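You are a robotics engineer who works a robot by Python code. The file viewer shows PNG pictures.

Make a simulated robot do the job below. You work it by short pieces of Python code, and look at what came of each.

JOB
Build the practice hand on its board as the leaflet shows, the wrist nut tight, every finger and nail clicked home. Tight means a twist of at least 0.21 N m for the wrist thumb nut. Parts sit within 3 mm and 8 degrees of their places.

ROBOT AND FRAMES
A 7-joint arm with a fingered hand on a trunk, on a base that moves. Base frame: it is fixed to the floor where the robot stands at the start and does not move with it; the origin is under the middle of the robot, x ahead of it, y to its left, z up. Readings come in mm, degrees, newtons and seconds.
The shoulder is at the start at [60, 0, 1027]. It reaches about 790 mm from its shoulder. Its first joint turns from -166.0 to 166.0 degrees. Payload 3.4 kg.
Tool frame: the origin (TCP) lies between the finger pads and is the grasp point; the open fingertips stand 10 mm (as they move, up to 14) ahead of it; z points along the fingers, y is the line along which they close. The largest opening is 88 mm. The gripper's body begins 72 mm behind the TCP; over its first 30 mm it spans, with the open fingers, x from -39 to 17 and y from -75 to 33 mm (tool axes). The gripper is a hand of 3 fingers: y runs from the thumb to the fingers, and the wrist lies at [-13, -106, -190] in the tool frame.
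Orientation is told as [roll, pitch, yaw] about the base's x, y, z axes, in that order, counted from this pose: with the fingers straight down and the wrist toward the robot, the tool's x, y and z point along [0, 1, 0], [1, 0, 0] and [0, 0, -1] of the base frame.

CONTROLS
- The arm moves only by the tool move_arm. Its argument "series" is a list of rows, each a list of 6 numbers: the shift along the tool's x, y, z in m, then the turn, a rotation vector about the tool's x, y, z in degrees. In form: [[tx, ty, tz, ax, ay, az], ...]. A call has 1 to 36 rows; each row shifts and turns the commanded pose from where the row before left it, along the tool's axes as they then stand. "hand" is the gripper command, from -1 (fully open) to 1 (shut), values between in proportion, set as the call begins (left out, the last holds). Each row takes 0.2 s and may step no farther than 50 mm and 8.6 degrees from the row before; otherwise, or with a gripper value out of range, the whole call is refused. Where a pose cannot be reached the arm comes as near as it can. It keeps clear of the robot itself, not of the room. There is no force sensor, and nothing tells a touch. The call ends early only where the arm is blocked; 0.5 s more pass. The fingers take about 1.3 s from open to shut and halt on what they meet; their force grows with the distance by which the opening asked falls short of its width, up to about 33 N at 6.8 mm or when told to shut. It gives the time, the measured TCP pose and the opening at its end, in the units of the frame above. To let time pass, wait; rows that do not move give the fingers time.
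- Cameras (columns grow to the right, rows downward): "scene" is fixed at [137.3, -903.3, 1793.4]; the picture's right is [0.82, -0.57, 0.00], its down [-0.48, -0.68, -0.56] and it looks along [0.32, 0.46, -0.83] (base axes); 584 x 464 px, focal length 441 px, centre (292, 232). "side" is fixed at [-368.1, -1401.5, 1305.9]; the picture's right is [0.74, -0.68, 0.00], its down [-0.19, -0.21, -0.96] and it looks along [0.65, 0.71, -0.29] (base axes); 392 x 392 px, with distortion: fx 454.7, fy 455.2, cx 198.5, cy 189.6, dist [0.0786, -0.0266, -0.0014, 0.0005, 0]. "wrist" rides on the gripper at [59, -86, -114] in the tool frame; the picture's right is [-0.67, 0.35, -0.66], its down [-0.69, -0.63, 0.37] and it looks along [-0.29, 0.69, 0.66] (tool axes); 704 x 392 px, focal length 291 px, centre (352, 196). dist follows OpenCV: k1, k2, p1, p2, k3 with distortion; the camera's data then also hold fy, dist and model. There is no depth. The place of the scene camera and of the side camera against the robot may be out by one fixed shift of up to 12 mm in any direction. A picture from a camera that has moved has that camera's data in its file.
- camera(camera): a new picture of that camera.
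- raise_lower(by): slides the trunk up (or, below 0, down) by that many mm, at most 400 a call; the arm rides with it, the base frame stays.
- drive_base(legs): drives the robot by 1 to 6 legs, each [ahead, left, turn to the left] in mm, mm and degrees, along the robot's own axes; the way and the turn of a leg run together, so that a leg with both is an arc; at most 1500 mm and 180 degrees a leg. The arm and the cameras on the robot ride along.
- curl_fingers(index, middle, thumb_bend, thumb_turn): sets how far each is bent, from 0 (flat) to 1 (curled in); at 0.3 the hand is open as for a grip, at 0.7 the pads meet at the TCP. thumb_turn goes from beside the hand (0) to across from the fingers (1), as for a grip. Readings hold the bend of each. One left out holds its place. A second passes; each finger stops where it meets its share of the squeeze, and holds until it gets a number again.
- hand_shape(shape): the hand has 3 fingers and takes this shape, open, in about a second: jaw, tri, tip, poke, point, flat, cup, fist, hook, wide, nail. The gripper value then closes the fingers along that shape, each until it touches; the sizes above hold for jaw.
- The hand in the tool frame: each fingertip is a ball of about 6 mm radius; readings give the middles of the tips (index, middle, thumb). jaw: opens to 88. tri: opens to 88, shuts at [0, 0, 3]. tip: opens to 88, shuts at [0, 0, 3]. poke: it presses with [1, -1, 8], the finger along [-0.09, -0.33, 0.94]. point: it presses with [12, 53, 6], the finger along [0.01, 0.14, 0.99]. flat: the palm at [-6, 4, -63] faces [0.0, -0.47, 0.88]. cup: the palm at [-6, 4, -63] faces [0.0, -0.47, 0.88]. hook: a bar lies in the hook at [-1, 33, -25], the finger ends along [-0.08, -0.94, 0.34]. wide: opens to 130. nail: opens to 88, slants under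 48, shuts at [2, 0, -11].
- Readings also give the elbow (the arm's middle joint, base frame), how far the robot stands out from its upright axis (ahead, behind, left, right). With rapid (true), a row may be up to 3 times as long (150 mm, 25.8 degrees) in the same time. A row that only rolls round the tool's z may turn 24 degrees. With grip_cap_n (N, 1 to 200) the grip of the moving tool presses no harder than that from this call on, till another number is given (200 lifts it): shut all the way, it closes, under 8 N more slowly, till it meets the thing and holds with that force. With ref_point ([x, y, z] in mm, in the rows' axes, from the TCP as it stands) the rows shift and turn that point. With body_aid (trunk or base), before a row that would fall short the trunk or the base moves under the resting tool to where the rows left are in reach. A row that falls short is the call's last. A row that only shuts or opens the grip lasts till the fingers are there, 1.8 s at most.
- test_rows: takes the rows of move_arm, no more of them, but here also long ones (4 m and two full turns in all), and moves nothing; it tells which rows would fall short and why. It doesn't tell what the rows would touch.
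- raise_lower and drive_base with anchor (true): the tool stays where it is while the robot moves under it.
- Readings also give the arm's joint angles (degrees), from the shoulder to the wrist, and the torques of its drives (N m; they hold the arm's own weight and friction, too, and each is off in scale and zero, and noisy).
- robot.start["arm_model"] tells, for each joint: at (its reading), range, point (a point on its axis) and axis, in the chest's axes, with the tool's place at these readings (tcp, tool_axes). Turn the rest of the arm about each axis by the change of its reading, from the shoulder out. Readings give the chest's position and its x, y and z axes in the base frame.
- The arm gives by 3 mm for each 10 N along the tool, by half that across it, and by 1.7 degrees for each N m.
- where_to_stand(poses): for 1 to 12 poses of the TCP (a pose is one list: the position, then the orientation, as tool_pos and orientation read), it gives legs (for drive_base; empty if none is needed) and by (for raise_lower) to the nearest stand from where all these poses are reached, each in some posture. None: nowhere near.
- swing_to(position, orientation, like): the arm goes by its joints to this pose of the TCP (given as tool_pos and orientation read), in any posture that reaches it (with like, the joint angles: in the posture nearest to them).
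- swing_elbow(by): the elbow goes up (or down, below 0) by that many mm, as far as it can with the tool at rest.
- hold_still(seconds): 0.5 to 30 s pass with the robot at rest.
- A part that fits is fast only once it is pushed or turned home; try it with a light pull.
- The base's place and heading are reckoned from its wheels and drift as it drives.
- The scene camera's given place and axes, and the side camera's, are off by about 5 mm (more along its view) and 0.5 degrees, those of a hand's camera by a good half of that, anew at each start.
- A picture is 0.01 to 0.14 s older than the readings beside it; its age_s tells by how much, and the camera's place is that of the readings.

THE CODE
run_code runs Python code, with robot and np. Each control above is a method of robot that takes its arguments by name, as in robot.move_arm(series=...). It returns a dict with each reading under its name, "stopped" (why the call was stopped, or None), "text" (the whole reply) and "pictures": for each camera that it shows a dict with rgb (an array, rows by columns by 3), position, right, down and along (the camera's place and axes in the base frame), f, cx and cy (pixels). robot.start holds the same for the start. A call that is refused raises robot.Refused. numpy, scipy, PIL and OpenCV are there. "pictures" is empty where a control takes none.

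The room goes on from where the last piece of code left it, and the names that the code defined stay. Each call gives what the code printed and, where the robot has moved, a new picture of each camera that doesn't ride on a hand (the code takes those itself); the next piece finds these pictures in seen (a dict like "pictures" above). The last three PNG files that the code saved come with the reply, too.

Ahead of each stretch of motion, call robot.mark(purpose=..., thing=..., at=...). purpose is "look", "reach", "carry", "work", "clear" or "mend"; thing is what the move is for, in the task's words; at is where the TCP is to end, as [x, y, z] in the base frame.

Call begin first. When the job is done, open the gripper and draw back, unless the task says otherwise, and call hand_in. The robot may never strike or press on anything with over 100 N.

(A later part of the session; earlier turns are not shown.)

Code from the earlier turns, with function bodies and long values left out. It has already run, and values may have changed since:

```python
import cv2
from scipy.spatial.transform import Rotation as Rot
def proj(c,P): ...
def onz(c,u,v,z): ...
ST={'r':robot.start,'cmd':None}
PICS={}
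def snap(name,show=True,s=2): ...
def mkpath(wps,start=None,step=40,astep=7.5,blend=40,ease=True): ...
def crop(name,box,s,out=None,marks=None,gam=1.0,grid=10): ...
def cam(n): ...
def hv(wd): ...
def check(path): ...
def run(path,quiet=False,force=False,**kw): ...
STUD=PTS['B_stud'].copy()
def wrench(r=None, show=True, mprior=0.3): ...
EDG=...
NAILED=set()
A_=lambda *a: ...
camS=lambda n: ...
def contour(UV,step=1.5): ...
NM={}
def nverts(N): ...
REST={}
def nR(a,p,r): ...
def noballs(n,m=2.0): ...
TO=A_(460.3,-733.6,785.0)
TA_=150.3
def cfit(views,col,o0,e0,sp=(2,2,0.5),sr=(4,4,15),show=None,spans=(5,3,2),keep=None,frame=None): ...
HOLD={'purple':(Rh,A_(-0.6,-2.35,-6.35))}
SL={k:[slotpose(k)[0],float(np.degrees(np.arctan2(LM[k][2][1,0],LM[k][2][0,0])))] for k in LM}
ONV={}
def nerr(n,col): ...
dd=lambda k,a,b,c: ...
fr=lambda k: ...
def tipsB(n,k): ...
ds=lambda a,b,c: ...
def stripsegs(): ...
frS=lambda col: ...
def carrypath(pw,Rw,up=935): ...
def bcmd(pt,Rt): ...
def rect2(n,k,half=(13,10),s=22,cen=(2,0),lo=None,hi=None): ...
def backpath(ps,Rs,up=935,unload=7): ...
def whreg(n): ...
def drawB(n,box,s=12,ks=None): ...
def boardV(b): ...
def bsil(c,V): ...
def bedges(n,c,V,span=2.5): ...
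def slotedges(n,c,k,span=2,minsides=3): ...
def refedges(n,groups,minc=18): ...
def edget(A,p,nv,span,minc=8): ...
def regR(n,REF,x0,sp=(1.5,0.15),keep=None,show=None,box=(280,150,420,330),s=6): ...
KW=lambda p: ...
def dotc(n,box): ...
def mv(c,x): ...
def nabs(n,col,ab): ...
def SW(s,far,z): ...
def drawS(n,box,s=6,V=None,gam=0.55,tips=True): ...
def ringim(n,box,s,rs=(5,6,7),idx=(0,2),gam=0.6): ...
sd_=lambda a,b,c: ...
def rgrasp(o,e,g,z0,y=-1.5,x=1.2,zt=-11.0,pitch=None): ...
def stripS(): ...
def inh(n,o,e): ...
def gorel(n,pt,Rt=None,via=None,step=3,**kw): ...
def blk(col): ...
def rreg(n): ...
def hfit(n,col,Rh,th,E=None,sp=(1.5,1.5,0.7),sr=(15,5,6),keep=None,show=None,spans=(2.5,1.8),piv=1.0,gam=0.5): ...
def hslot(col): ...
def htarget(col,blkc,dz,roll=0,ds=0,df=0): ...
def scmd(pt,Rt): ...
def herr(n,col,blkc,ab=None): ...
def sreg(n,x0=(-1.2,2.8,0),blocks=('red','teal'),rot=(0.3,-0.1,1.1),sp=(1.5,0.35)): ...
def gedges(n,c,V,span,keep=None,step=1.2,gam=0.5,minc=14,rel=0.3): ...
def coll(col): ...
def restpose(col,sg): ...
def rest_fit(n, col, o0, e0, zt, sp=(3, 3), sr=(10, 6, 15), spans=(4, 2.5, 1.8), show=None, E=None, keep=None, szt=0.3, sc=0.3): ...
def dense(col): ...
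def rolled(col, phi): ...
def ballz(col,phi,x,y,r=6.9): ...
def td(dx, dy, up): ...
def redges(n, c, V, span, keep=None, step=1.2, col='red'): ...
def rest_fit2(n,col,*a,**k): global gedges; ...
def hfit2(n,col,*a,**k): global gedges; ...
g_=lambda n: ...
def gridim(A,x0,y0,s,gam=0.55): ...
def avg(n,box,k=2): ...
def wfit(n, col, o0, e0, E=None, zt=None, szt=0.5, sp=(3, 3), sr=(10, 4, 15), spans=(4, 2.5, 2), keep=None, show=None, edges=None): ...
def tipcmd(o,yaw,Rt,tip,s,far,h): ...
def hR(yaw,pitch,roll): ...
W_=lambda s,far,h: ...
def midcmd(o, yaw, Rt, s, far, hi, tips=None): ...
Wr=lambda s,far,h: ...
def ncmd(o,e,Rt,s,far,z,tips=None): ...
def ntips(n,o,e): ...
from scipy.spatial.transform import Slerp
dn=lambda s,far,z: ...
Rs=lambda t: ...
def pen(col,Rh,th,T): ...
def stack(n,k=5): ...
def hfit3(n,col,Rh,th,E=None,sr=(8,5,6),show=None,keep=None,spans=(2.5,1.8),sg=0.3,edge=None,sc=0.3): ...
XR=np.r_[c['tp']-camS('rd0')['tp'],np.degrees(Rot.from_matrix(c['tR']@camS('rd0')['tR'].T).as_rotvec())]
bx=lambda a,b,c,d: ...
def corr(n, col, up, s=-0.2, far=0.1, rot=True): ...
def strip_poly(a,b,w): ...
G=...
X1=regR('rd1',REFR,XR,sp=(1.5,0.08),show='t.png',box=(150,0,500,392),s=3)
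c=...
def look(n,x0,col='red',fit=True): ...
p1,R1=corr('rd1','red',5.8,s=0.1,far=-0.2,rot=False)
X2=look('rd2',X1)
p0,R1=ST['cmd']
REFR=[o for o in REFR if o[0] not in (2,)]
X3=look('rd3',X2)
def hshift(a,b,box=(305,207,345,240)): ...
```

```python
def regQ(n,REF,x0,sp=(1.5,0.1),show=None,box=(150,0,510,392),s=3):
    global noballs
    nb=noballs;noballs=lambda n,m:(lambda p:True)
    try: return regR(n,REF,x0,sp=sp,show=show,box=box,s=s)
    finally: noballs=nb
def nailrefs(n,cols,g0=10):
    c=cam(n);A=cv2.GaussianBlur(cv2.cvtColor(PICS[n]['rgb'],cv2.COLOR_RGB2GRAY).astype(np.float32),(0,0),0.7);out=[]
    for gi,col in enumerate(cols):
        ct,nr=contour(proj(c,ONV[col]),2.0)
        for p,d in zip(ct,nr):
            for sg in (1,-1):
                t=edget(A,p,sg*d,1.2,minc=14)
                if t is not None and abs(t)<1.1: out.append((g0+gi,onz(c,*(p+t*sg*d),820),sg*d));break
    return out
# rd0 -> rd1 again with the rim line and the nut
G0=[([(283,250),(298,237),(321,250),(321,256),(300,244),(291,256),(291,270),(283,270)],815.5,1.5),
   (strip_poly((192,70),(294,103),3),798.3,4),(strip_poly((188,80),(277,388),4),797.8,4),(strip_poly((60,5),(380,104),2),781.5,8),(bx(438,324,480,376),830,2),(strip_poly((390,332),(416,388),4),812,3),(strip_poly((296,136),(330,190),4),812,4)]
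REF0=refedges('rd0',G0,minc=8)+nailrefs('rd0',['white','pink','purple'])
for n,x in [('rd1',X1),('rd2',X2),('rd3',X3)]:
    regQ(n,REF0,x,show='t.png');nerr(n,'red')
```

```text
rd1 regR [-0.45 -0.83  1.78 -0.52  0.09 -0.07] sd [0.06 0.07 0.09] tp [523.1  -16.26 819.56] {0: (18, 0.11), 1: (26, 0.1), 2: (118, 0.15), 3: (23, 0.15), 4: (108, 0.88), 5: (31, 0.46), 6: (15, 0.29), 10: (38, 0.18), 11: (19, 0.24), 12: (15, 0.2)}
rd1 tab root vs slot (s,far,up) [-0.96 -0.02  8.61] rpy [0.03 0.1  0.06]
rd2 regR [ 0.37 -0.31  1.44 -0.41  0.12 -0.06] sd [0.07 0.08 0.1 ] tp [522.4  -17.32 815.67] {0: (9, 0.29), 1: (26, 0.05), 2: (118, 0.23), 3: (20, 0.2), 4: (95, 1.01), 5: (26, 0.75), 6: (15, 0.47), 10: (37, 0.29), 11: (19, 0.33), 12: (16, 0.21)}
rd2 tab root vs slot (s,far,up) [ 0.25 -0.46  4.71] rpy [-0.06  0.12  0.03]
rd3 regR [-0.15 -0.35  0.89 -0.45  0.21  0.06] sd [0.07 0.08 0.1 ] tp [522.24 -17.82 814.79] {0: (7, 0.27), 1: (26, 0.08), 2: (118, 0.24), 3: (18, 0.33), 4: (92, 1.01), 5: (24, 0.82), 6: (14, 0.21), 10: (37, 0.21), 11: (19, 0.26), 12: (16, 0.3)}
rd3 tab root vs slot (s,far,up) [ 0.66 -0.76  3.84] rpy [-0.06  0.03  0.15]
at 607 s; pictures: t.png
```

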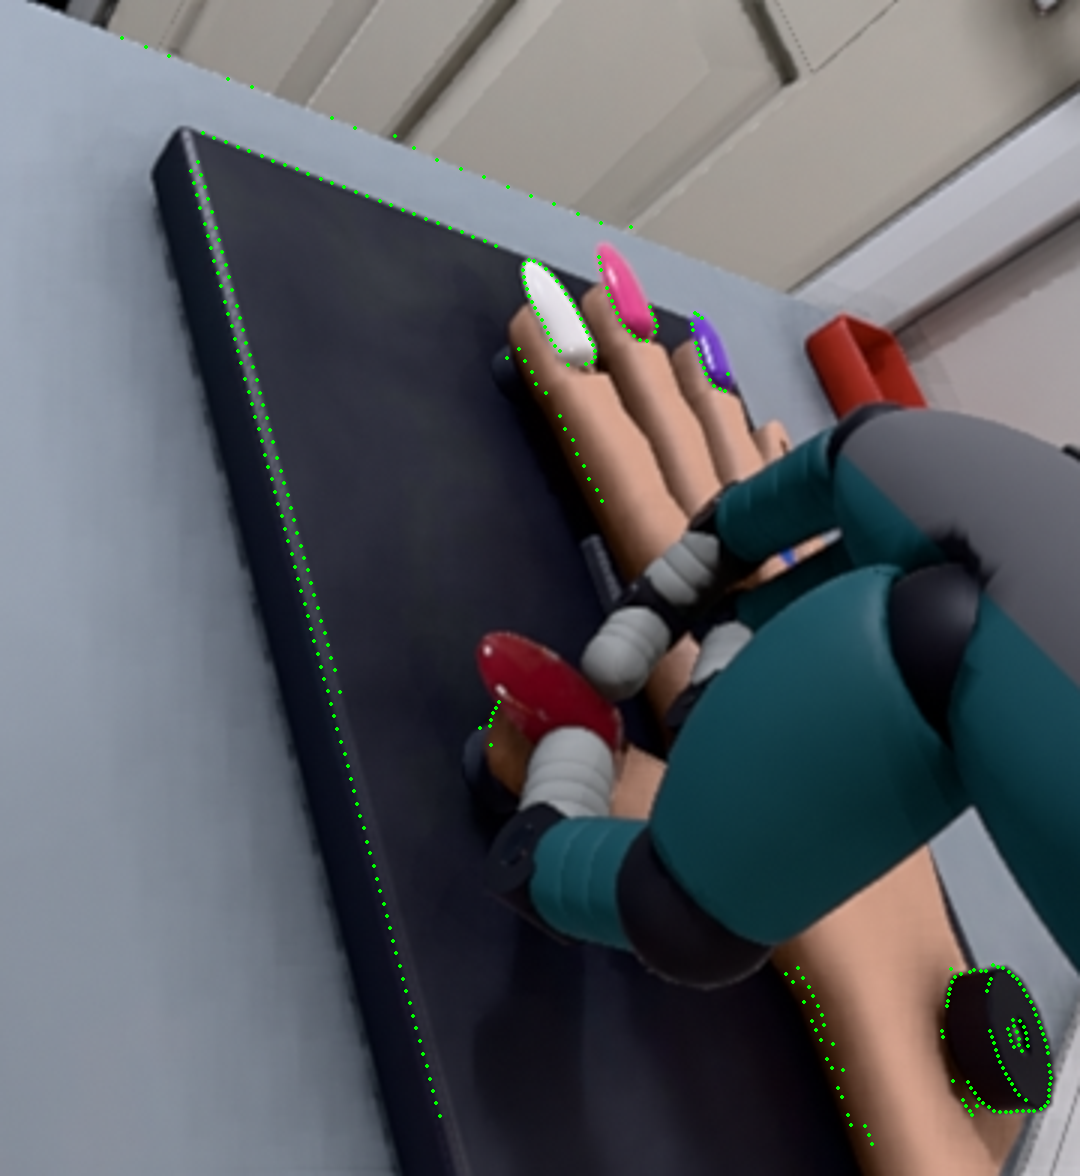

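```python
REF3=refedges('rd3',[(strip_poly((216,45),(312,80),3),798.3,4),(strip_poly((212,55),(294,388),4),797.8,4),(strip_poly((180,10),(400,92),2),781.5,8),(bx(458,318,504,374),830,2),(strip_poly((325,118),(352,168),4),812,4),(bx(302,243,311,264),803,1.5)],minc=8)+nailrefs('rd3',['white','pink','purple'])
X3=np.r_[cam('rd3')['tp']-camS('rd3')['tp'],np.degrees(Rot.from_matrix(cam('rd3')['tR']@camS('rd3')['tR'].T).as_rotvec())]
def look(n,x0,col='red',fit=True,prev=None):
    c=snap(n,show=False);stack(n,2);print('   tips',c['tips'][[0,2]].tolist())
    x=regQ(n,REF3,x0);nerr(n,col)
    if fit:
        a=hfit3(n,col,*HOLD[col],show='fit.png');nabs(n,col,a)
    if prev: hshift(prev,n,(305,207,340,228))
    return x
p0,R1=ST['cmd'];run([(p0+dd('r',-0.45,0.6,0),R1),(p0+dd('r',-0.45,0.6,-0.5),R1),(p0+dd('r',-0.45,0.6,-1.2),R1)])
X4=look('rd4',X3,prev='rd3');wrench()
```

```text
t 607.7 pos [522.3, -27.6, 812.8] ori [-2.1, -4.7, 120.6] w 11.3 stop None | cmd [525.  -28.  811.4] [ -1.9  -4.8 120.4]
   q [-11.7, 71.4, 52.0, 61.6, -8.3, 53.2, -84.1] tq [-0.17, -12.46, 4.23, -3.12, 0.38, -0.08, -0.02] chest [115.2, -451.0, 1022.8]
   tips [[2.9, 9.5, -11.3], [2.8, -13.2, -11.9]]
rd4 regR [-0.59  0.04  1.13 -0.47  0.22  0.18] sd [0.08 0.07 0.08] tp [522.01 -17.53 813.88] {0: (24, 0.04), 1: (47, 0.04), 2: (22, 0.12), 3: (129, 0.11), 4: (18, 0.25), 5: (10, 0.16), 10: (39, 0.11), 11: (20, 0.13), 12: (26, 0.08)}
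rd4 tab root vs slot (s,far,up) [ 0.66 -0.39  2.93] rpy [-0.03 -0.01  0.19]
rd4 N 68 rms 0.42 origin [ 2.19 -1.96 -8.64] rpy [3.59 1.73 2.7 ] grow -0.10 sd [0.27 0.29 0.48 2.08 1.39 2.07 0.27] tips [[0.1, -11.3, 3.4], [1.0, 11.4, 2.6]] [2.3 2.7] tab end [ 2.06 -2.21 -4.65]
    rd4 fit vs slot (s,far,up) [ 0.4  -0.65  3.59] rpy [-0.77  3.58 -1.07]
nail shift px rd3 rd4 [-0.6  0.2] 0.996
   F [ 0.1  0.1 -0.2] Mz -0.01 +- 0.07 resid [ 0.24 -0.01  0.12  0.35 -0.   -0.07 -0.01]
at 608 s; pictures: scene, side, fit.png
```

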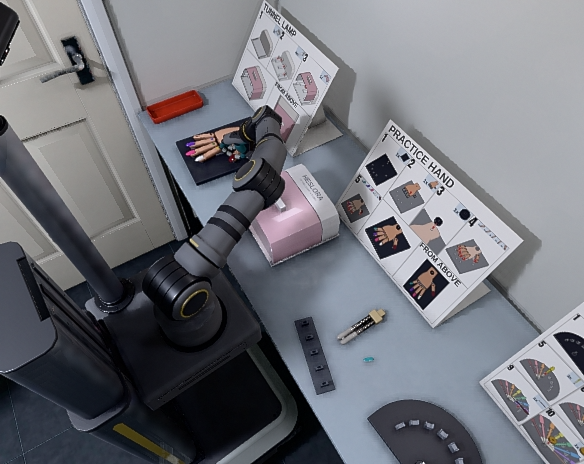

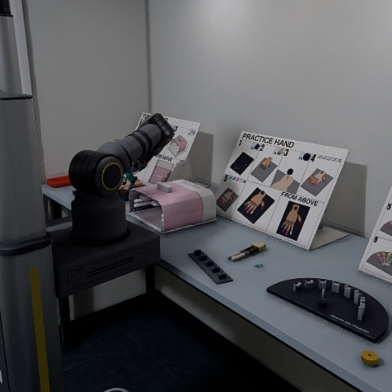

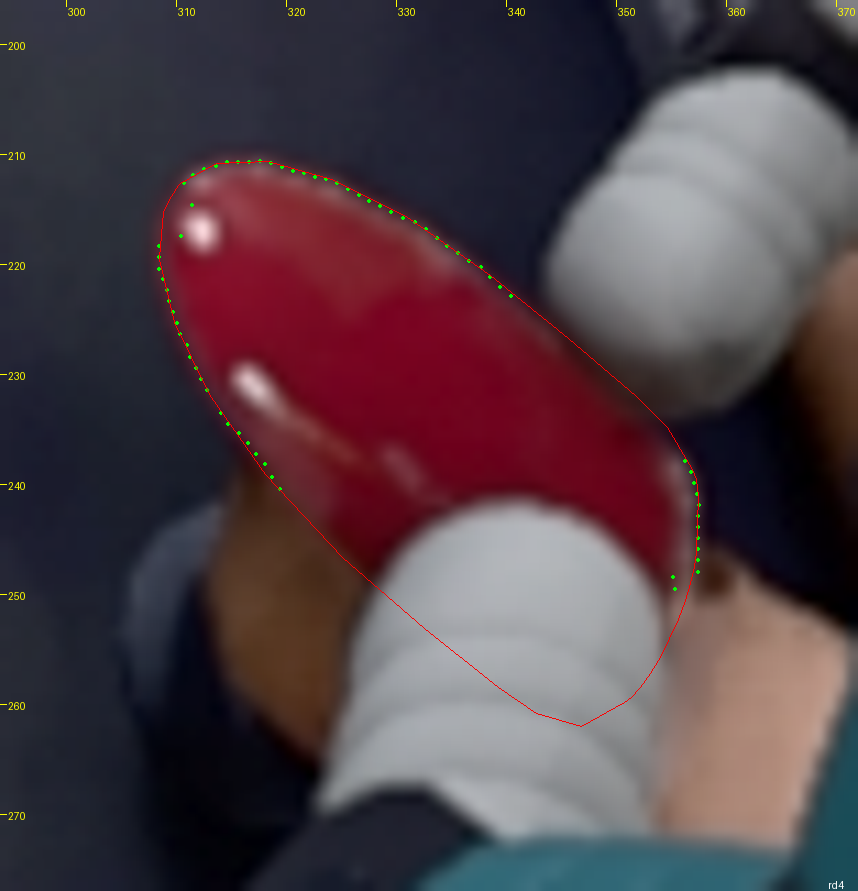

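```python
p0,R1=ST['cmd'];run([(p0+dd('r',-0.2,0,-0.6),R1),(p0+dd('r',-0.2,0,-1.3),R1)])
X5=look('rd5',X4,prev='rd4');wrench()
```

```text
t 608.1 pos [523.7, -25.8, 810.4] ori [-2.1, -4.7, 120.6] w 11.3 stop None | cmd [525.1 -27.9 810.1] [ -1.9  -4.8 120.4]
   q [-12.0, 71.8, 51.9, 60.9, -8.3, 53.6, -84.2] tq [-0.52, -12.25, 4.1, -4.25, 0.28, -0.43, -0.09] chest [115.0, -451.1, 1022.8]
   tips [[2.9, 9.5, -11.3], [2.8, -13.2, -11.9]]
rd5 regR [-0.03 -0.45  1.4  -0.57  0.26  0.1 ] sd [0.09 0.08 0.08] tp [522.4  -17.18 812.89] {0: (24, 0.04), 1: (47, 0.05), 2: (22, 0.18), 3: (126, 0.14), 4: (18, 0.2), 5: (10, 0.3), 10: (39, 0.12), 11: (20, 0.14), 12: (26, 0.12)}
rd5 tab root vs slot (s,far,up) [ 0.13 -0.35  1.94] rpy [-0.04 -0.07  0.22]
rd5 N 64 rms 0.33 origin [ 2.6  -1.97 -8.65] rpy [ 3.44 -0.36  2.36] grow -0.08 sd [0.28 0.3  0.47 2.02 1.37 2.03 0.27] tips [[-0.2, -11.3, 3.3], [0.7, 11.4, 2.6]] [2.3 2.7] tab end [ 2.62 -2.21 -4.66]
    rd5 fit vs slot (s,far,up) [ 0.29 -0.59  2.6 ] rpy [-0.94  1.41 -1.21]
nail shift px rd4 rd5 [ 0.3 -1.1] 0.996
   F [ 1.6  1.7 -0.9] Mz 0.04 +- 0.07 resid [-0.11  0.25  0.02 -0.77 -0.1  -0.43 -0.08]
at 608 s; pictures: scene, side, fit.png
```

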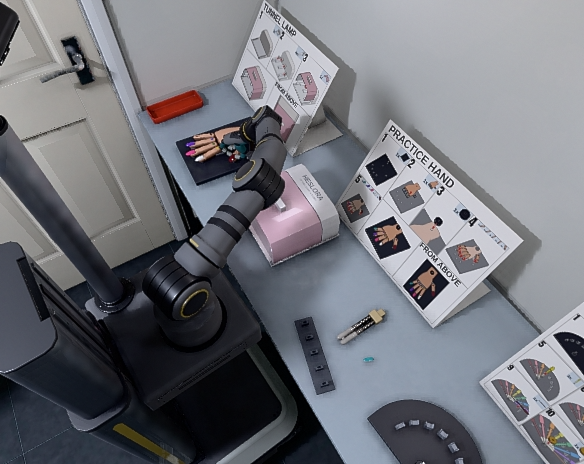

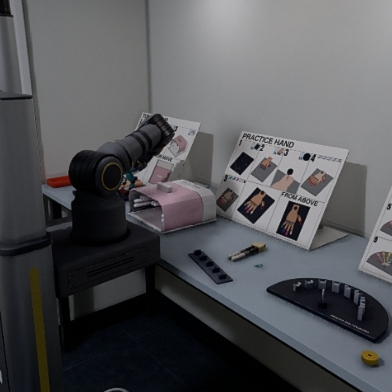

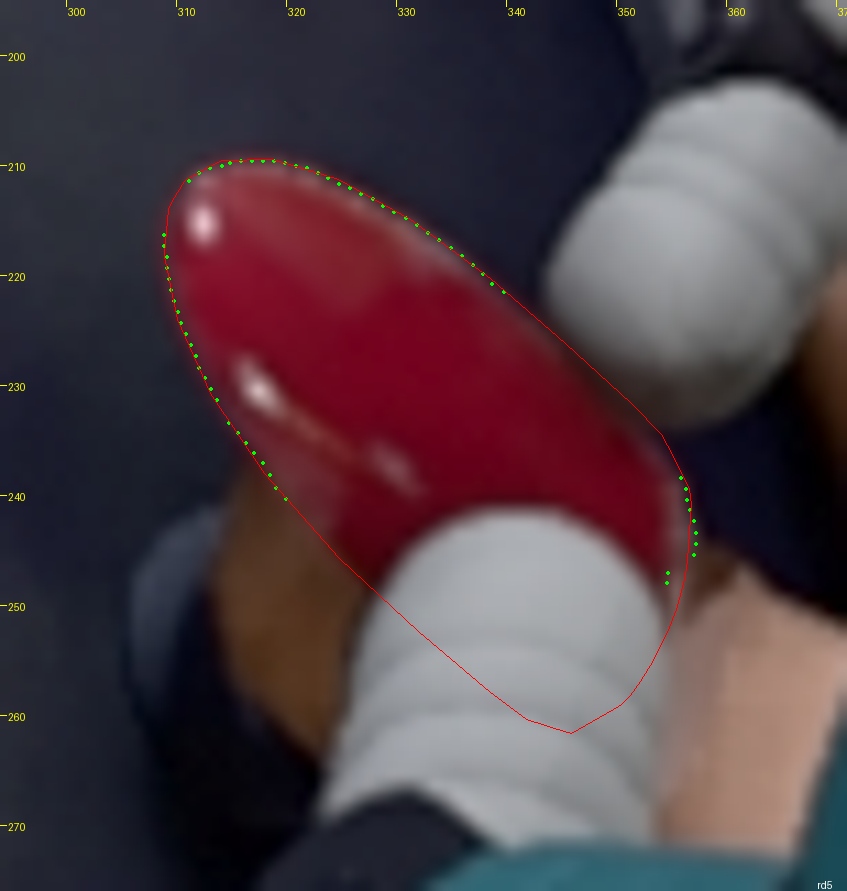

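```python
p0,R1=ST['cmd'];run([(p0+dd('r',0.2,0,-0.6),R1),(p0+dd('r',0.2,0,-1.3),R1)])
X6=look('rd6',X5,prev='rd5');wrench()
```

```text
t 608.7 pos [523.4, -26.8, 810.4] ori [-2.2, -4.8, 120.6] w 11.5 stop None | cmd [525.  -28.  808.8] [ -1.9  -4.8 120.4]
   q [-11.9, 71.8, 51.9, 61.1, -8.3, 53.3, -84.3] tq [0.48, -12.06, 3.36, -3.19, 0.06, -0.19, -0.1] chest [115.0, -451.1, 1022.9]
   tips [[2.9, 9.5, -11.3], [3.2, -11.9, -11.9]]
rd6 regR [-0.25  0.42  1.65 -0.5   0.23  0.07] sd [0.08 0.07 0.08] tp [522.57 -17.02 812.35] {0: (24, 0.05), 1: (47, 0.03), 2: (21, 0.1), 3: (127, 0.21), 4: (17, 0.32), 5: (8, 0.11), 10: (39, 0.09), 11: (20, 0.11), 12: (26, 0.06)}
rd6 tab root vs slot (s,far,up) [-0.09 -0.33  1.39] rpy [-0.06  0.02  0.19]
rd6 N 62 rms 0.41 origin [ 2.32 -1.47 -8.  ] rpy [3.8  0.7  0.51] grow 0.17 sd [0.26 0.29 0.47 2.08 1.56 2.27 0.29] tips [[0.4, -10.7, 4.0], [0.9, 10.7, 3.2]] [2.4 2.9] tab end [ 2.27 -1.74 -4.01]
    rd6 fit vs slot (s,far,up) [-0.26 -0.04  1.45] rpy [-0.65  2.41 -3.18]
nail shift px rd5 rd6 [-0.  -0.5] 0.999
   F [ 1.2 -0.3 -1.8] Mz 0.03 +- 0.07 resid [ 0.89  0.43 -0.72  0.27 -0.32 -0.19 -0.09]
at 609 s; pictures: scene, side, fit.png
```

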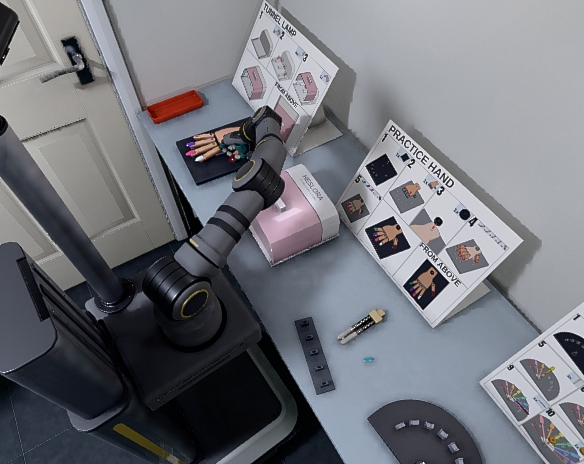

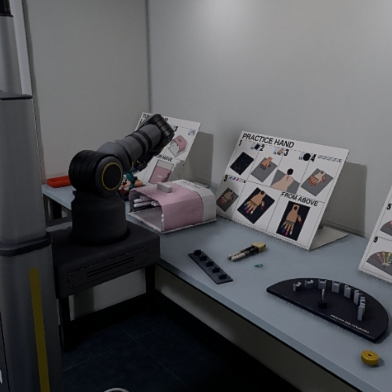

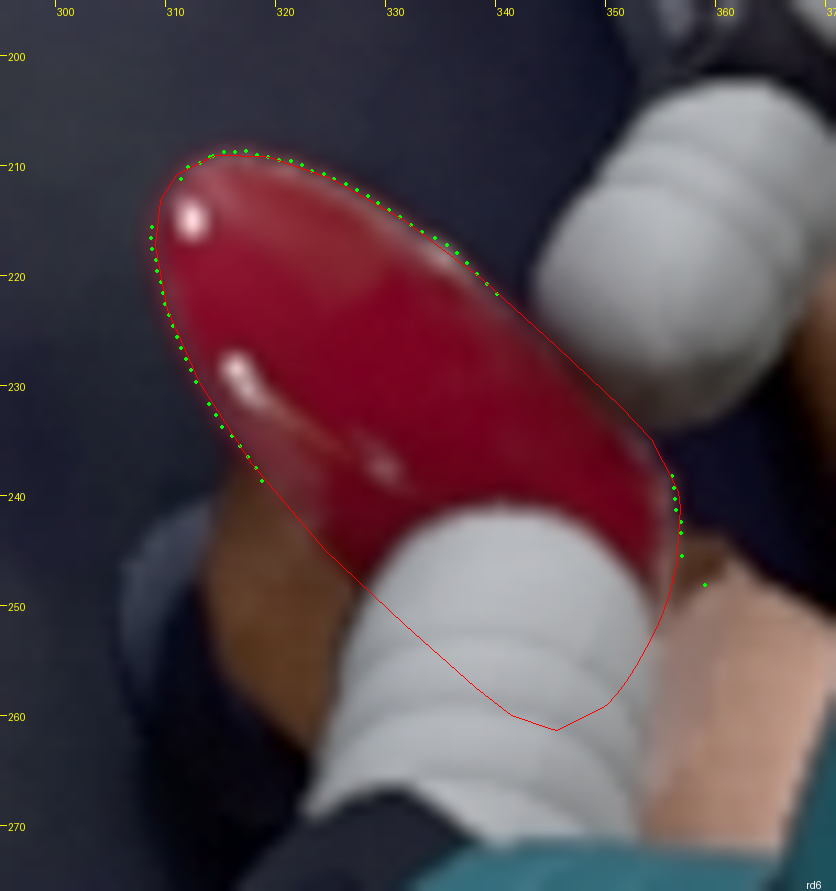

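```python
robot.mark(purpose='clear',thing='red nail',at=(ST['cmd'][0]+A_(0,0,12)).round(1).tolist())
p0,R1=ST['cmd'];run([(p0+dd('r',0,-0.2,0.3),R1),(p0+dd('r',0,-0.5,0.6),R1),(p0+dd('r',0,-0.8,0.8),R1)],hand=hv(24),grip_cap_n=20)
X7=look('rd7',X6,fit=False);tipsB('rd7','r')
o7,e7=cfit(['rd7'],'red',SL['r'][0]+[0,0,1],A_(SL['r'][1],0,0),sp=(0.5,0.5,1.5),sr=(5,5,8),show='fit.png',frame=fr('r'));wrench()
```

```text
t 610.6 pos [524.5, -24.5, 809.3] ori [-2.0, -4.7, 120.6] w 24.0 stop None | cmd [525.4 -28.7 809.6] [ -1.9  -4.8 120.4]
   q [-12.1, 72.1, 51.8, 60.6, -8.4, 53.5, -84.4] tq [-0.68, -12.07, 4.06, -3.65, 0.34, 0.08, -0.02] chest [115.2, -450.9, 1022.8]
   tips [[1.9, 18.5, -10.9], [0.1, -18.4, -10.8]]
rd7 regR [-0.41 -1.06  1.51 -0.48  0.19  0.01] sd [0.08 0.08 0.08] tp [523.45 -17.09 810.82] {0: (24, 0.06), 1: (47, 0.08), 2: (20, 0.13), 3: (128, 0.32), 4: (17, 0.26), 5: (7, 0.19), 10: (39, 0.11), 11: (20, 0.13), 12: (26, 0.09)}
rd7 tab root vs slot (s,far,up) [-0.75 -0.91 -0.14] rpy [-0.05 -0.    0.16]
rd7 tips (s,far,up) [[-2.5, 19.0, 4.4], [-2.0, -17.8, 1.5]]
['rd7'] red o [521.44 -20.32 818.72] [-0.05 -0.05  0.03] ypr [-145.85   -1.01   -1.22] sd [0.11 0.45 0.43 1.18 0.89 1.23] grow -0.06 [(90, 0.66)]
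   F [-0.1  0.  -0.3] Mz 0.04 +- 0.07 resid [-0.27  0.46 -0.01 -0.19 -0.04  0.09 -0.01]
at 611 s; pictures: scene, side
```

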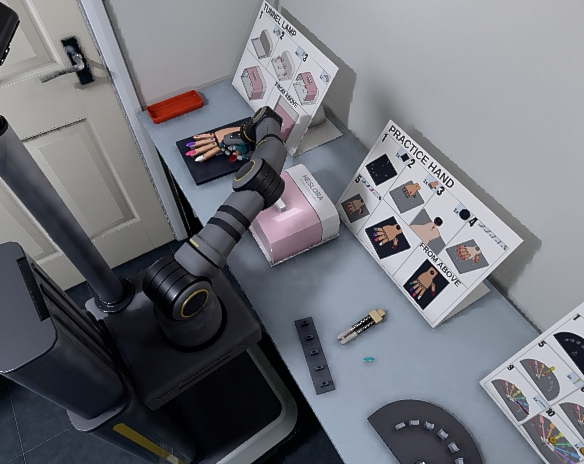

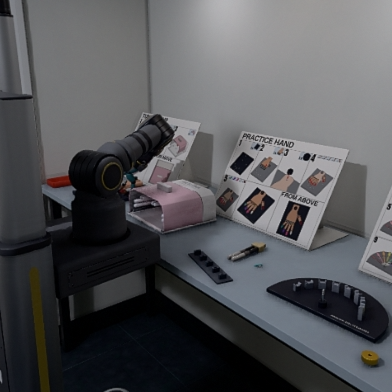

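```python
p0,R1=ST['cmd'];run([(p0+dd('r',0.3,0,2),R1),(p0+dd('r',1,0,6),R1),(p0+dd('r',2,0.5,10),R1),(p0+dd('r',3,2,12.5),R1)])
X8=look('rd8',X7,fit=False);tipsB('rd8','r')
o8,e8=cfit(['rd8'],'red',SL['r'][0]+[0,0,0.5],A_(SL['r'][1],0,0),sp=(0.5,0.5,1.5),sr=(5,5,8),show='fit.png',frame=fr('r'))
crop('rd8',(270,190,380,290),8,gam=0.8).save('t.png')
```

```text
t 611.7 pos [521.1, -26.0, 821.1] ori [-2.0, -4.7, 120.6] w 24.0 stop None | cmd [521.8 -28.7 822.1] [ -1.9  -4.8 120.4]
   q [-11.6, 70.1, 52.2, 62.2, -8.0, 53.6, -83.4] tq [-0.2, -12.76, 4.39, -3.25, 0.38, -0.03, 0.03] chest [115.1, -451.0, 1022.8]
   tips [[1.9, 18.5, -10.9], [0.1, -18.4, -10.8]]
rd8 regR [-0.16 -0.61  0.78 -0.54  0.08  0.06] sd [0.08 0.08 0.1 ] tp [520.04 -16.72 822.46] {0: (24, 0.09), 1: (47, 0.06), 2: (22, 0.22), 3: (110, 0.53), 4: (18, 0.2), 5: (7, 0.09), 10: (39, 0.18), 11: (19, 0.09), 12: (17, 0.21)}
rd8 tab root vs slot (s,far,up) [ 1.75  1.46 11.51] rpy [0.06 0.07 0.14]
rd8 tips (s,far,up) [[0.0, 21.4, 16.0], [0.5, -15.4, 13.1]]
['rd8'] red o [521.1  -20.27 819.34] [0.19 0.19 0.65] ypr [-146.11    0.99    2.7 ] sd [0.16 0.46 0.5  1.54 1.3  1.18] grow -0.01 [(74, 0.37)]
at 612 s; pictures: scene, side, t.png
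```

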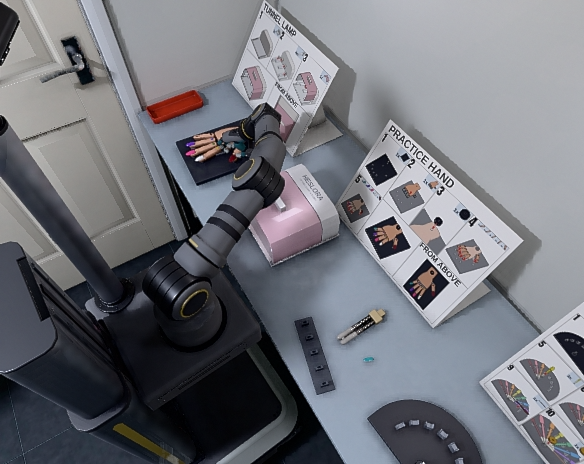

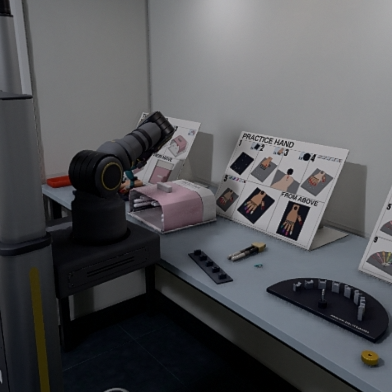

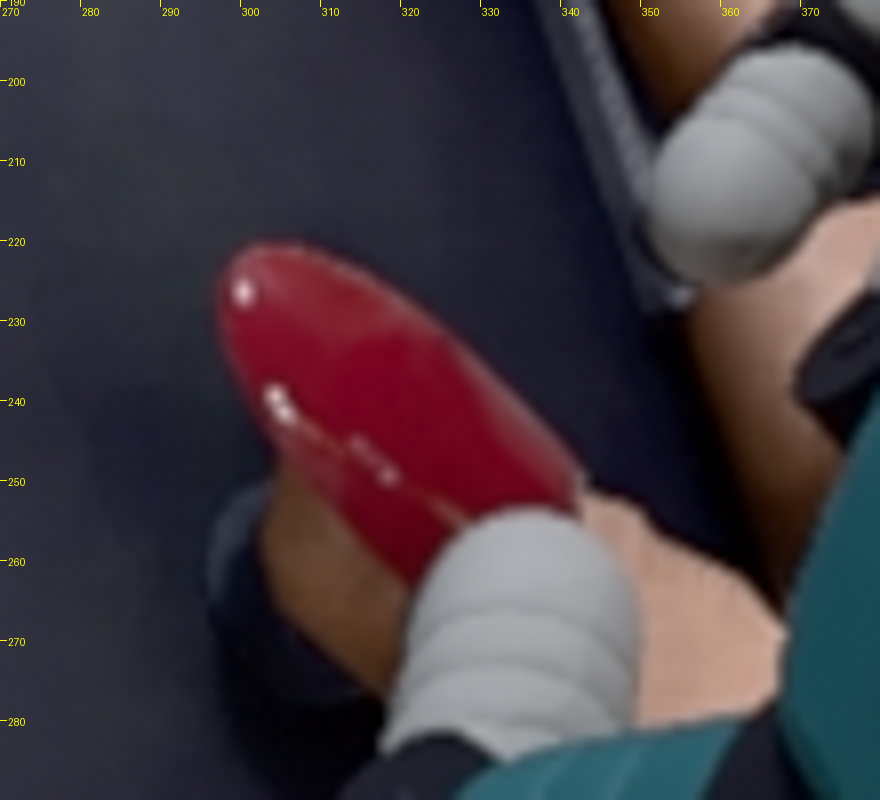

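```python
p0,R1=ST['cmd']
robot.mark(purpose='work',thing='red nail',at=(p0+dd('r',0.3,3,-11)).round(1).tolist())
run([(p0+dd('r',0.1,1.0,0.3),R1),(p0+dd('r',0.2,2.0,0.3),R1),(p0+dd('r',0.3,3.0,0),R1),(p0+dd('r',0.3,3.0,-1.5),R1)],hand=hv(2.5))
X9=look('rd9',X8,fit=False);tipsB('rd9','r');wrench()
crop('rd9',(270,190,380,290),8,gam=0.8).save('t.png')
```

```text
t 613.0 pos [519.8, -25.3, 820.3] ori [-2.0, -4.7, 120.6] w 4.3 stop None | cmd [519.9 -26.4 820.6] [ -1.9  -4.8 120.4]
   q [-11.8, 70.2, 52.2, 62.4, -8.0, 53.3, -83.3] tq [-0.68, -11.93, 4.13, -3.74, 0.35, 0.01, 0.0] chest [115.2, -450.9, 1022.8]
   tips [[3.2, 6.8, -11.2], [1.7, -8.5, -12.2]]
rd9 regR [-1.17 -0.03  0.88 -0.56  0.1   0.06] sd [0.08 0.08 0.1 ] tp [518.13 -15.72 821.99] {0: (24, 0.09), 1: (47, 0.05), 2: (22, 0.25), 3: (114, 0.62), 4: (18, 0.31), 5: (6, 0.16), 10: (39, 0.19), 11: (19, 0.17), 12: (19, 0.17)}
rd9 tab root vs slot (s,far,up) [ 2.66  3.42 11.04] rpy [0.06 0.02 0.13]
rd9 tips (s,far,up) [[3.0, 11.8, 14.9], [2.4, -3.6, 14.8]]
   F [-0.   0.3 -0.4] Mz 0.01 +- 0.07 resid [-0.27  0.46  0.01 -0.22 -0.03  0.02  0.01]
at 613 s; pictures: scene, side, t.png
```

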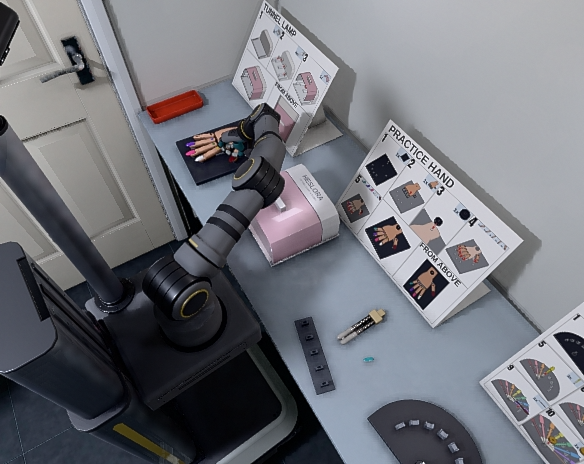

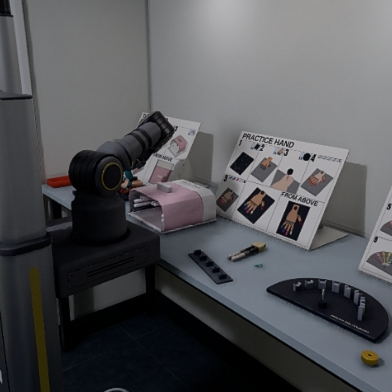

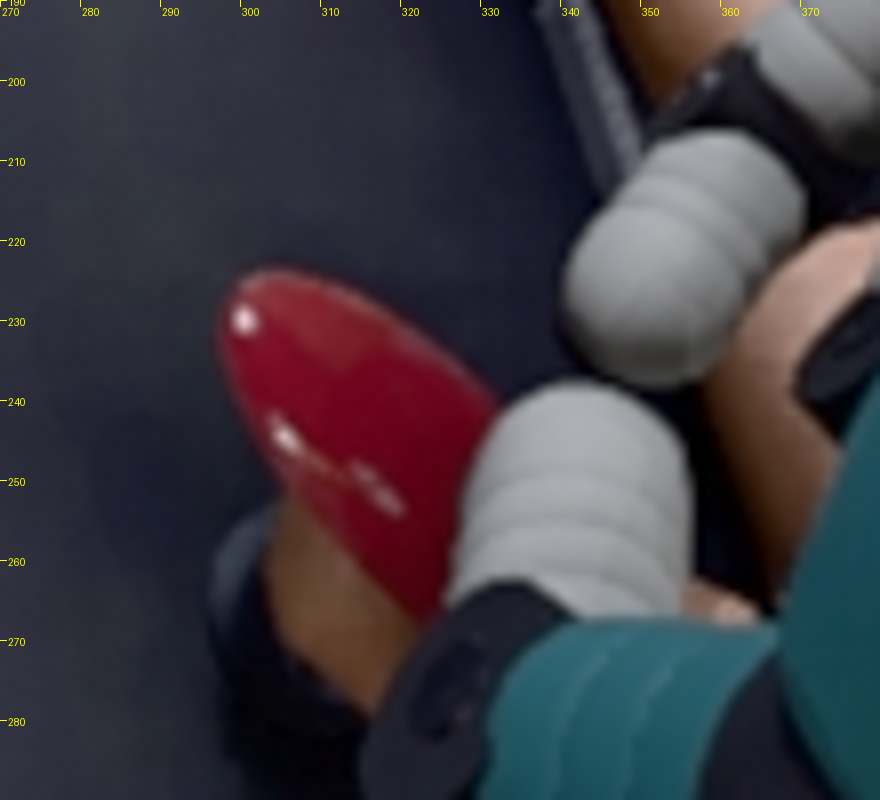

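```python
p0,R1=ST['cmd'];PR0=p0+dd('r',-0.6,1.5,0)
run([(PR0+[0,0,-z],R1) for z in (2,4.5,6.5,8.5)])
X10=look('rd10',X9,fit=False);tipsB('rd10','r');w=wrench()
crop('rd10',(270,190,380,290),8,gam=0.8).save('t.png')
```

```text
t 614.2 pos [519.2, -23.0, 816.7] ori [-2.2, -4.6, 120.5] w 3.5 stop None | cmd [519.5 -24.8 812.1] [ -1.9  -4.8 120.4]
   q [-12.2, 70.9, 52.0, 61.9, -8.1, 52.8, -83.6] tq [-1.75, -9.47, 2.82, -1.69, 0.03, -0.28, -0.03] chest [112.8, -451.3, 1023.1]
   tips [[2.6, 7.4, -10.5], [2.1, -6.9, -11.7]]
rd10 regR [ 0.24 -0.97  0.67 -0.52  0.16  0.07] sd [0.08 0.07 0.08] tp [518.03 -14.58 816.79] {0: (24, 0.05), 1: (47, 0.05), 2: (22, 0.14), 3: (131, 0.33), 4: (19, 0.26), 5: (8, 0.24), 10: (39, 0.1), 11: (20, 0.06), 12: (26, 0.14)}
rd10 tab root vs slot (s,far,up) [2.05 4.38 5.83] rpy [0.04 0.09 0.07]
rd10 tips (s,far,up) [[1.7, 13.3, 9.0], [2.1, -1.0, 9.2]]
   F [-0.7  3.3 -7.5] Mz -0.05 +- 0.08 resid [-1.34  3.03 -1.26  1.79 -0.35 -0.27 -0.02]
at 614 s; pictures: scene, side, t.png
```

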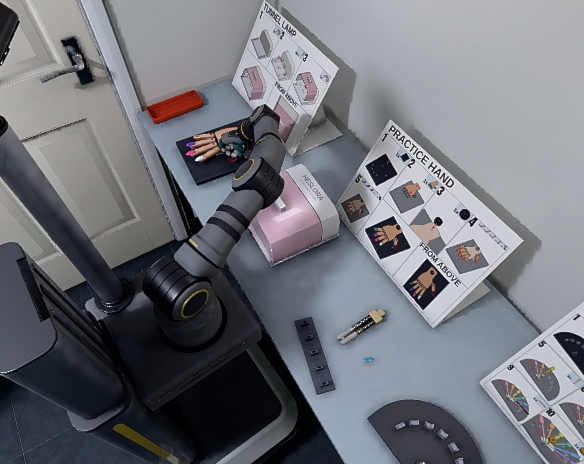

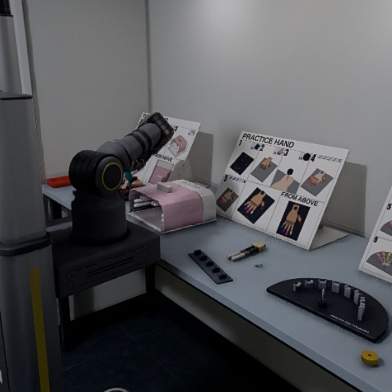

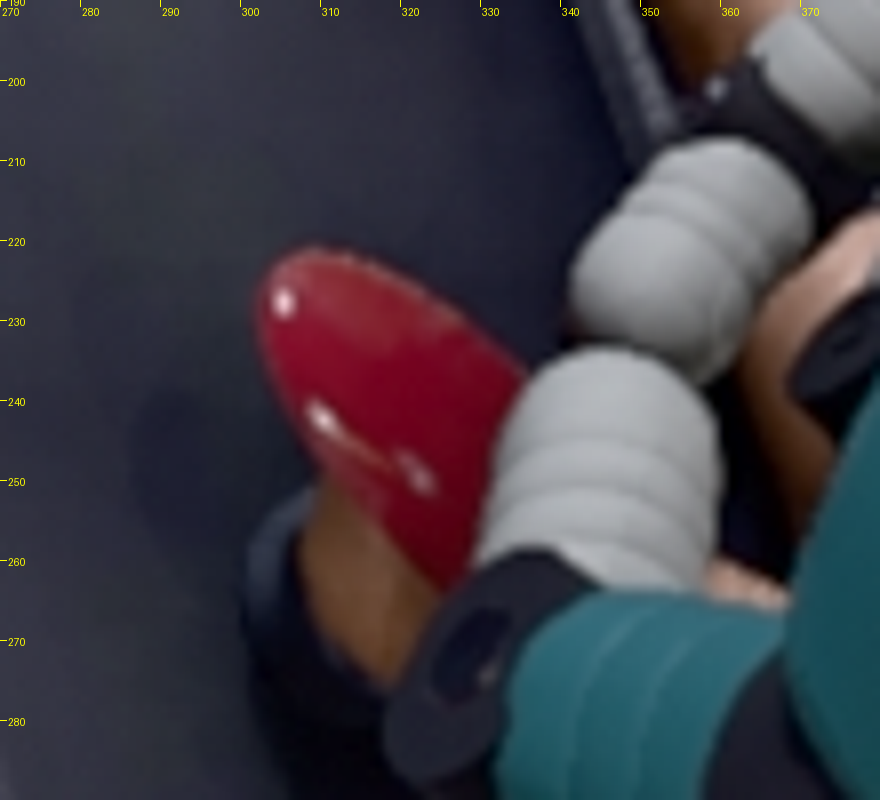

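```python
run([(PR0+dd('r',0,-0.4,-10.3),R1),(PR0+dd('r',0,-0.8,-12.2),R1)])
X11=look('rd11',X10,fit=False);tipsB('rd11','r');w=wrench()
o11,e11=cfit(['rd11'],'red',SL['r'][0],A_(SL['r'][1],0,0),sp=(0.5,0.5,1.5),sr=(5,5,8),frame=fr('r'))
crop('rd11',(270,190,380,290),8,gam=0.8).save('t.png')
```

```text
t 614.8 pos [519.8, -22.4, 816.0] ori [-2.3, -4.7, 120.5] w 4.0 stop None | cmd [520.  -25.5 808.4] [ -1.9  -4.8 120.4]
   q [-12.1, 70.9, 52.0, 62.2, -8.1, 52.5, -83.6] tq [-1.46, -6.68, 1.36, -0.56, -0.29, 0.09, -0.11] chest [112.7, -451.7, 1023.2]
   tips [[2.6, 7.4, -10.5], [2.1, -8.0, -12.9]]
rd11 regR [-1.08 -0.74  0.8  -0.54  0.2   0.11] sd [0.08 0.07 0.08] tp [517.39 -14.31 816.38] {0: (24, 0.04), 1: (47, 0.04), 2: (22, 0.13), 3: (128, 0.32), 4: (17, 0.29), 5: (7, 0.25), 10: (39, 0.07), 11: (20, 0.12), 12: (26, 0.12)}
rd11 tab root vs slot (s,far,up) [2.41 4.98 5.43] rpy [0.02 0.15 0.06]
rd11 tips (s,far,up) [[2.0, 13.9, 8.6], [2.6, -1.6, 9.9]]
   F [ -1.4   2.3 -11.9] Mz 0.05 +- 0.08 resid [-1.05  5.86 -2.71  2.91 -0.66  0.11 -0.1 ]
['rd11'] red o [521.16 -20.24 819.36] [0.14 0.18 0.67] ypr [-145.46    1.45    2.03] sd [0.32 0.47 0.56 2.56 2.32 1.26] grow 0.00 [(54, 0.37)]
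at 615 s; pictures: scene, side, t.png
```

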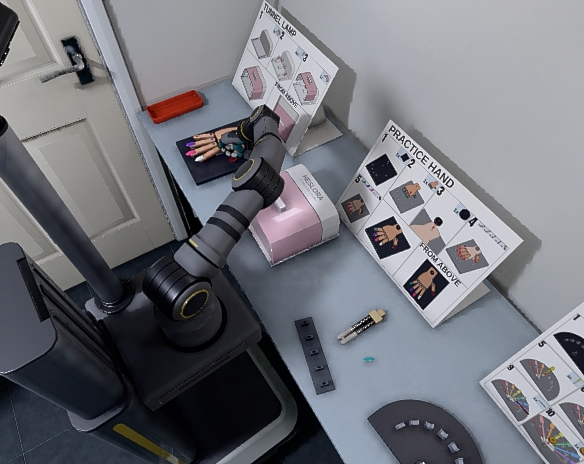

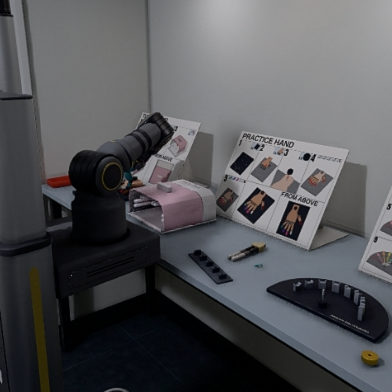

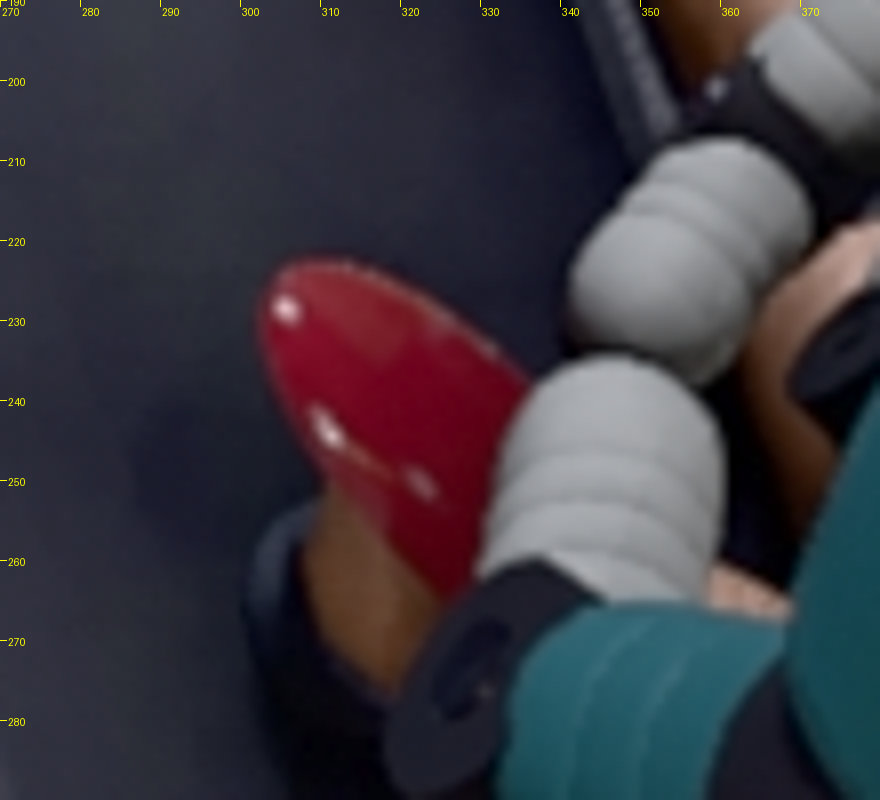

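```python
run([(PR0+dd('r',-0.2,-1.0,-14.8),R1)])
w=wrench();print(ST['r']['fingertips'])
print(TO,TA_,REST if len(str(REST))<600 else '')
```

```text
t 615.6 pos [519.4, -24.8, 815.1] ori [-2.3, -4.7, 120.4] w 3.8 stop None | cmd [520.3 -25.5 805.8] [ -1.9  -4.8 120.4]
   q [-12.1, 71.2, 51.9, 61.8, -8.2, 52.7, -83.8] tq [-2.42, -5.42, 0.24, 0.19, -0.66, -0.08, -0.14] chest [114.9, -452.4, 1023.9]
   F [ -1.5   4.1 -16.3] Mz 0.04 +- 0.07 resid [-2.01  7.18 -3.79  3.64 -1.03 -0.07 -0.13]
[[2.6, 7.4, -10.5], [-7.9, -3.3, -38.8], [3.1, -6.5, -12.5]]
[ 460.3 -733.6  785. ] 150.3 {'dome': (array([ 0. ,  0. , -3.9]), array([[ 1. , -0. ,  0. ],
       [-0. , -0.8, -0.6],
       [ 0. ,  0.6, -0.8]])), 'full': (array([ 0. ,  0. , -3.4]), array([[ 1. , -0. ,  0. ],
       [ 0. , -0.8, -0.7],
       [ 0. ,  0.7, -0.8]])), 'box': (array([ 0. , -0. , -3.2]), array([[ 1. ,  0. ,  0. ],
       [ 0. , -0.7, -0.7],
       [-0. ,  0.7, -0.7]]))}
at 616 s; pictures: scene, side
```

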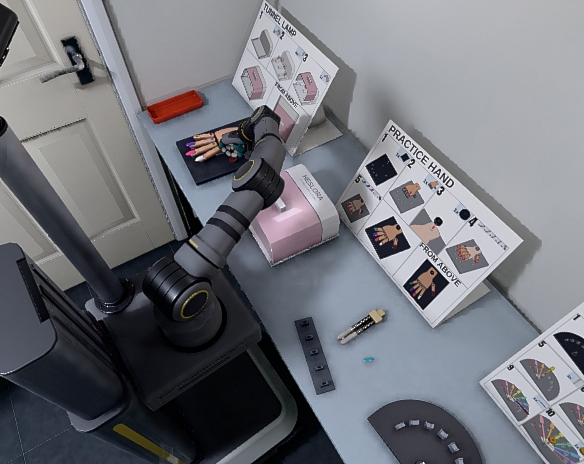

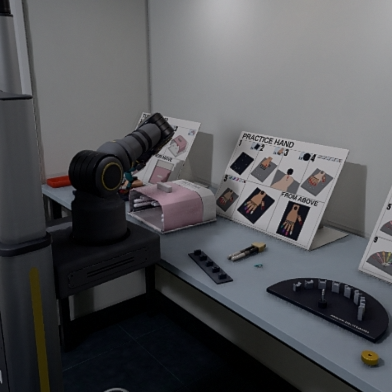

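```python
NAILED.add('r');ONV['red']=nverts(NM['red'][0])@nR(*e11).T+o11
p,R=ST['cmd'];Rs=hR(150,0,0);idv=A_(2.7,12.0,-10.4);OFFW=A_(1.0,1.0,0.3)
ps=tipcmd(A_(462,-730.5,785),150,Rs,idv,0,4,22)
sl=Slerp([0,1],Rot.from_matrix([R,Rs]));Rq=lambda t:sl(t).as_matrix();p1=p+[0,0,20]
path=[(p+[0,0.3,6],R),(p+[0,0.3,13],R),(p1,R)]+mkpath([(p1+[0,0,14],R),(p1+[-4,-45,58],Rq(0.05)),(A_(505,-165,935),Rq(0.2)),(A_(485,-330,941),Rq(0.45)),(A_(470,-480,927),Rq(0.7)),(ps+[4,75,55],Rq(0.95)),(ps+[0,8,18],Rs),(ps,Rs)],start=(p1,R),step=45,blend=40)
print(len(path),check(path),ps)
robot.mark(purpose='clear',thing='red nail',at=path[5][0].round(1).tolist())
ok,t=check(path);assert ok
run(path[:3],force=True,quiet=True)
X12=look('rd12',X9,fit=False)
o12,e12=cfit(['rd12'],'red',SL['r'][0],A_(SL['r'][1],0,0),sp=(0.5,0.5,1.5),sr=(5,5,8),frame=fr('r'))
crop('rd12',(270,190,380,290),6,gam=0.8).save('t.png')
assert np.linalg.norm(o12-o11)<1.5 and abs(e12[0]-e11[0])<3
robot.mark(purpose='reach',thing='teal nail',at=ps.round(1).tolist())
run(path[3:],hand=hv(12),grip_cap_n=3)
c=snap('te0',s=2);print(c['tips'])
```

```text
23 (True, 'every row is in reach\nfingertips at the last pose, as now bent (base frame): [[462.0, -730.0, 803.0], [465.0, -744.0, 832.0], [456.0, -742.0, 806.0]]') [ 459.3 -739.8  792.8]
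   tips [[2.6, 7.4, -10.5], [2.6, -10.4, -8.7]]
rd12 regR [-0.27 -1.    0.4  -0.57 -0.02 -0.01] sd [0.09 0.07 0.1 ] tp [517.85 -14.86 826.64] {0: (24, 0.06), 1: (47, 0.09), 2: (22, 0.28), 3: (89, 0.46), 4: (18, 0.39), 5: (5, 0.4), 10: (38, 0.24), 11: (18, 0.29), 12: (17, 0.38)}
rd12 tab root vs slot (s,far,up) [ 2.38  4.29 15.69] rpy [0.19 0.15 0.11]
['rd12'] red o [520.85 -20.23 819.68] [0.37 0.38 0.99] ypr [-145.16    0.6     2.42] sd [0.34 0.47 0.6  2.61 2.55 1.23] grow 0.01 [(59, 0.17)]
t 622.1 pos [461.7, -737.4, 791.2] ori [-0.1, -0.1, 60.1] w 11.4 stop None | cmd [ 459.3 -739.8  792.8] [ 0.   0.  59.7]
   q [92.4, 59.8, 49.1, 88.6, -8.8, 62.0, -109.9] tq [-0.37, -10.79, 4.11, -2.92, 0.33, 0.16, 0.01] chest [113.6, -452.7, 1024.2]
[[  1.4  12.1  -9.6]
 [ -7.9  -3.3 -38.8]
 [  3.  -12.6 -10.4]]
at 622 s; pictures: scene, side, t.png, te0.png
```

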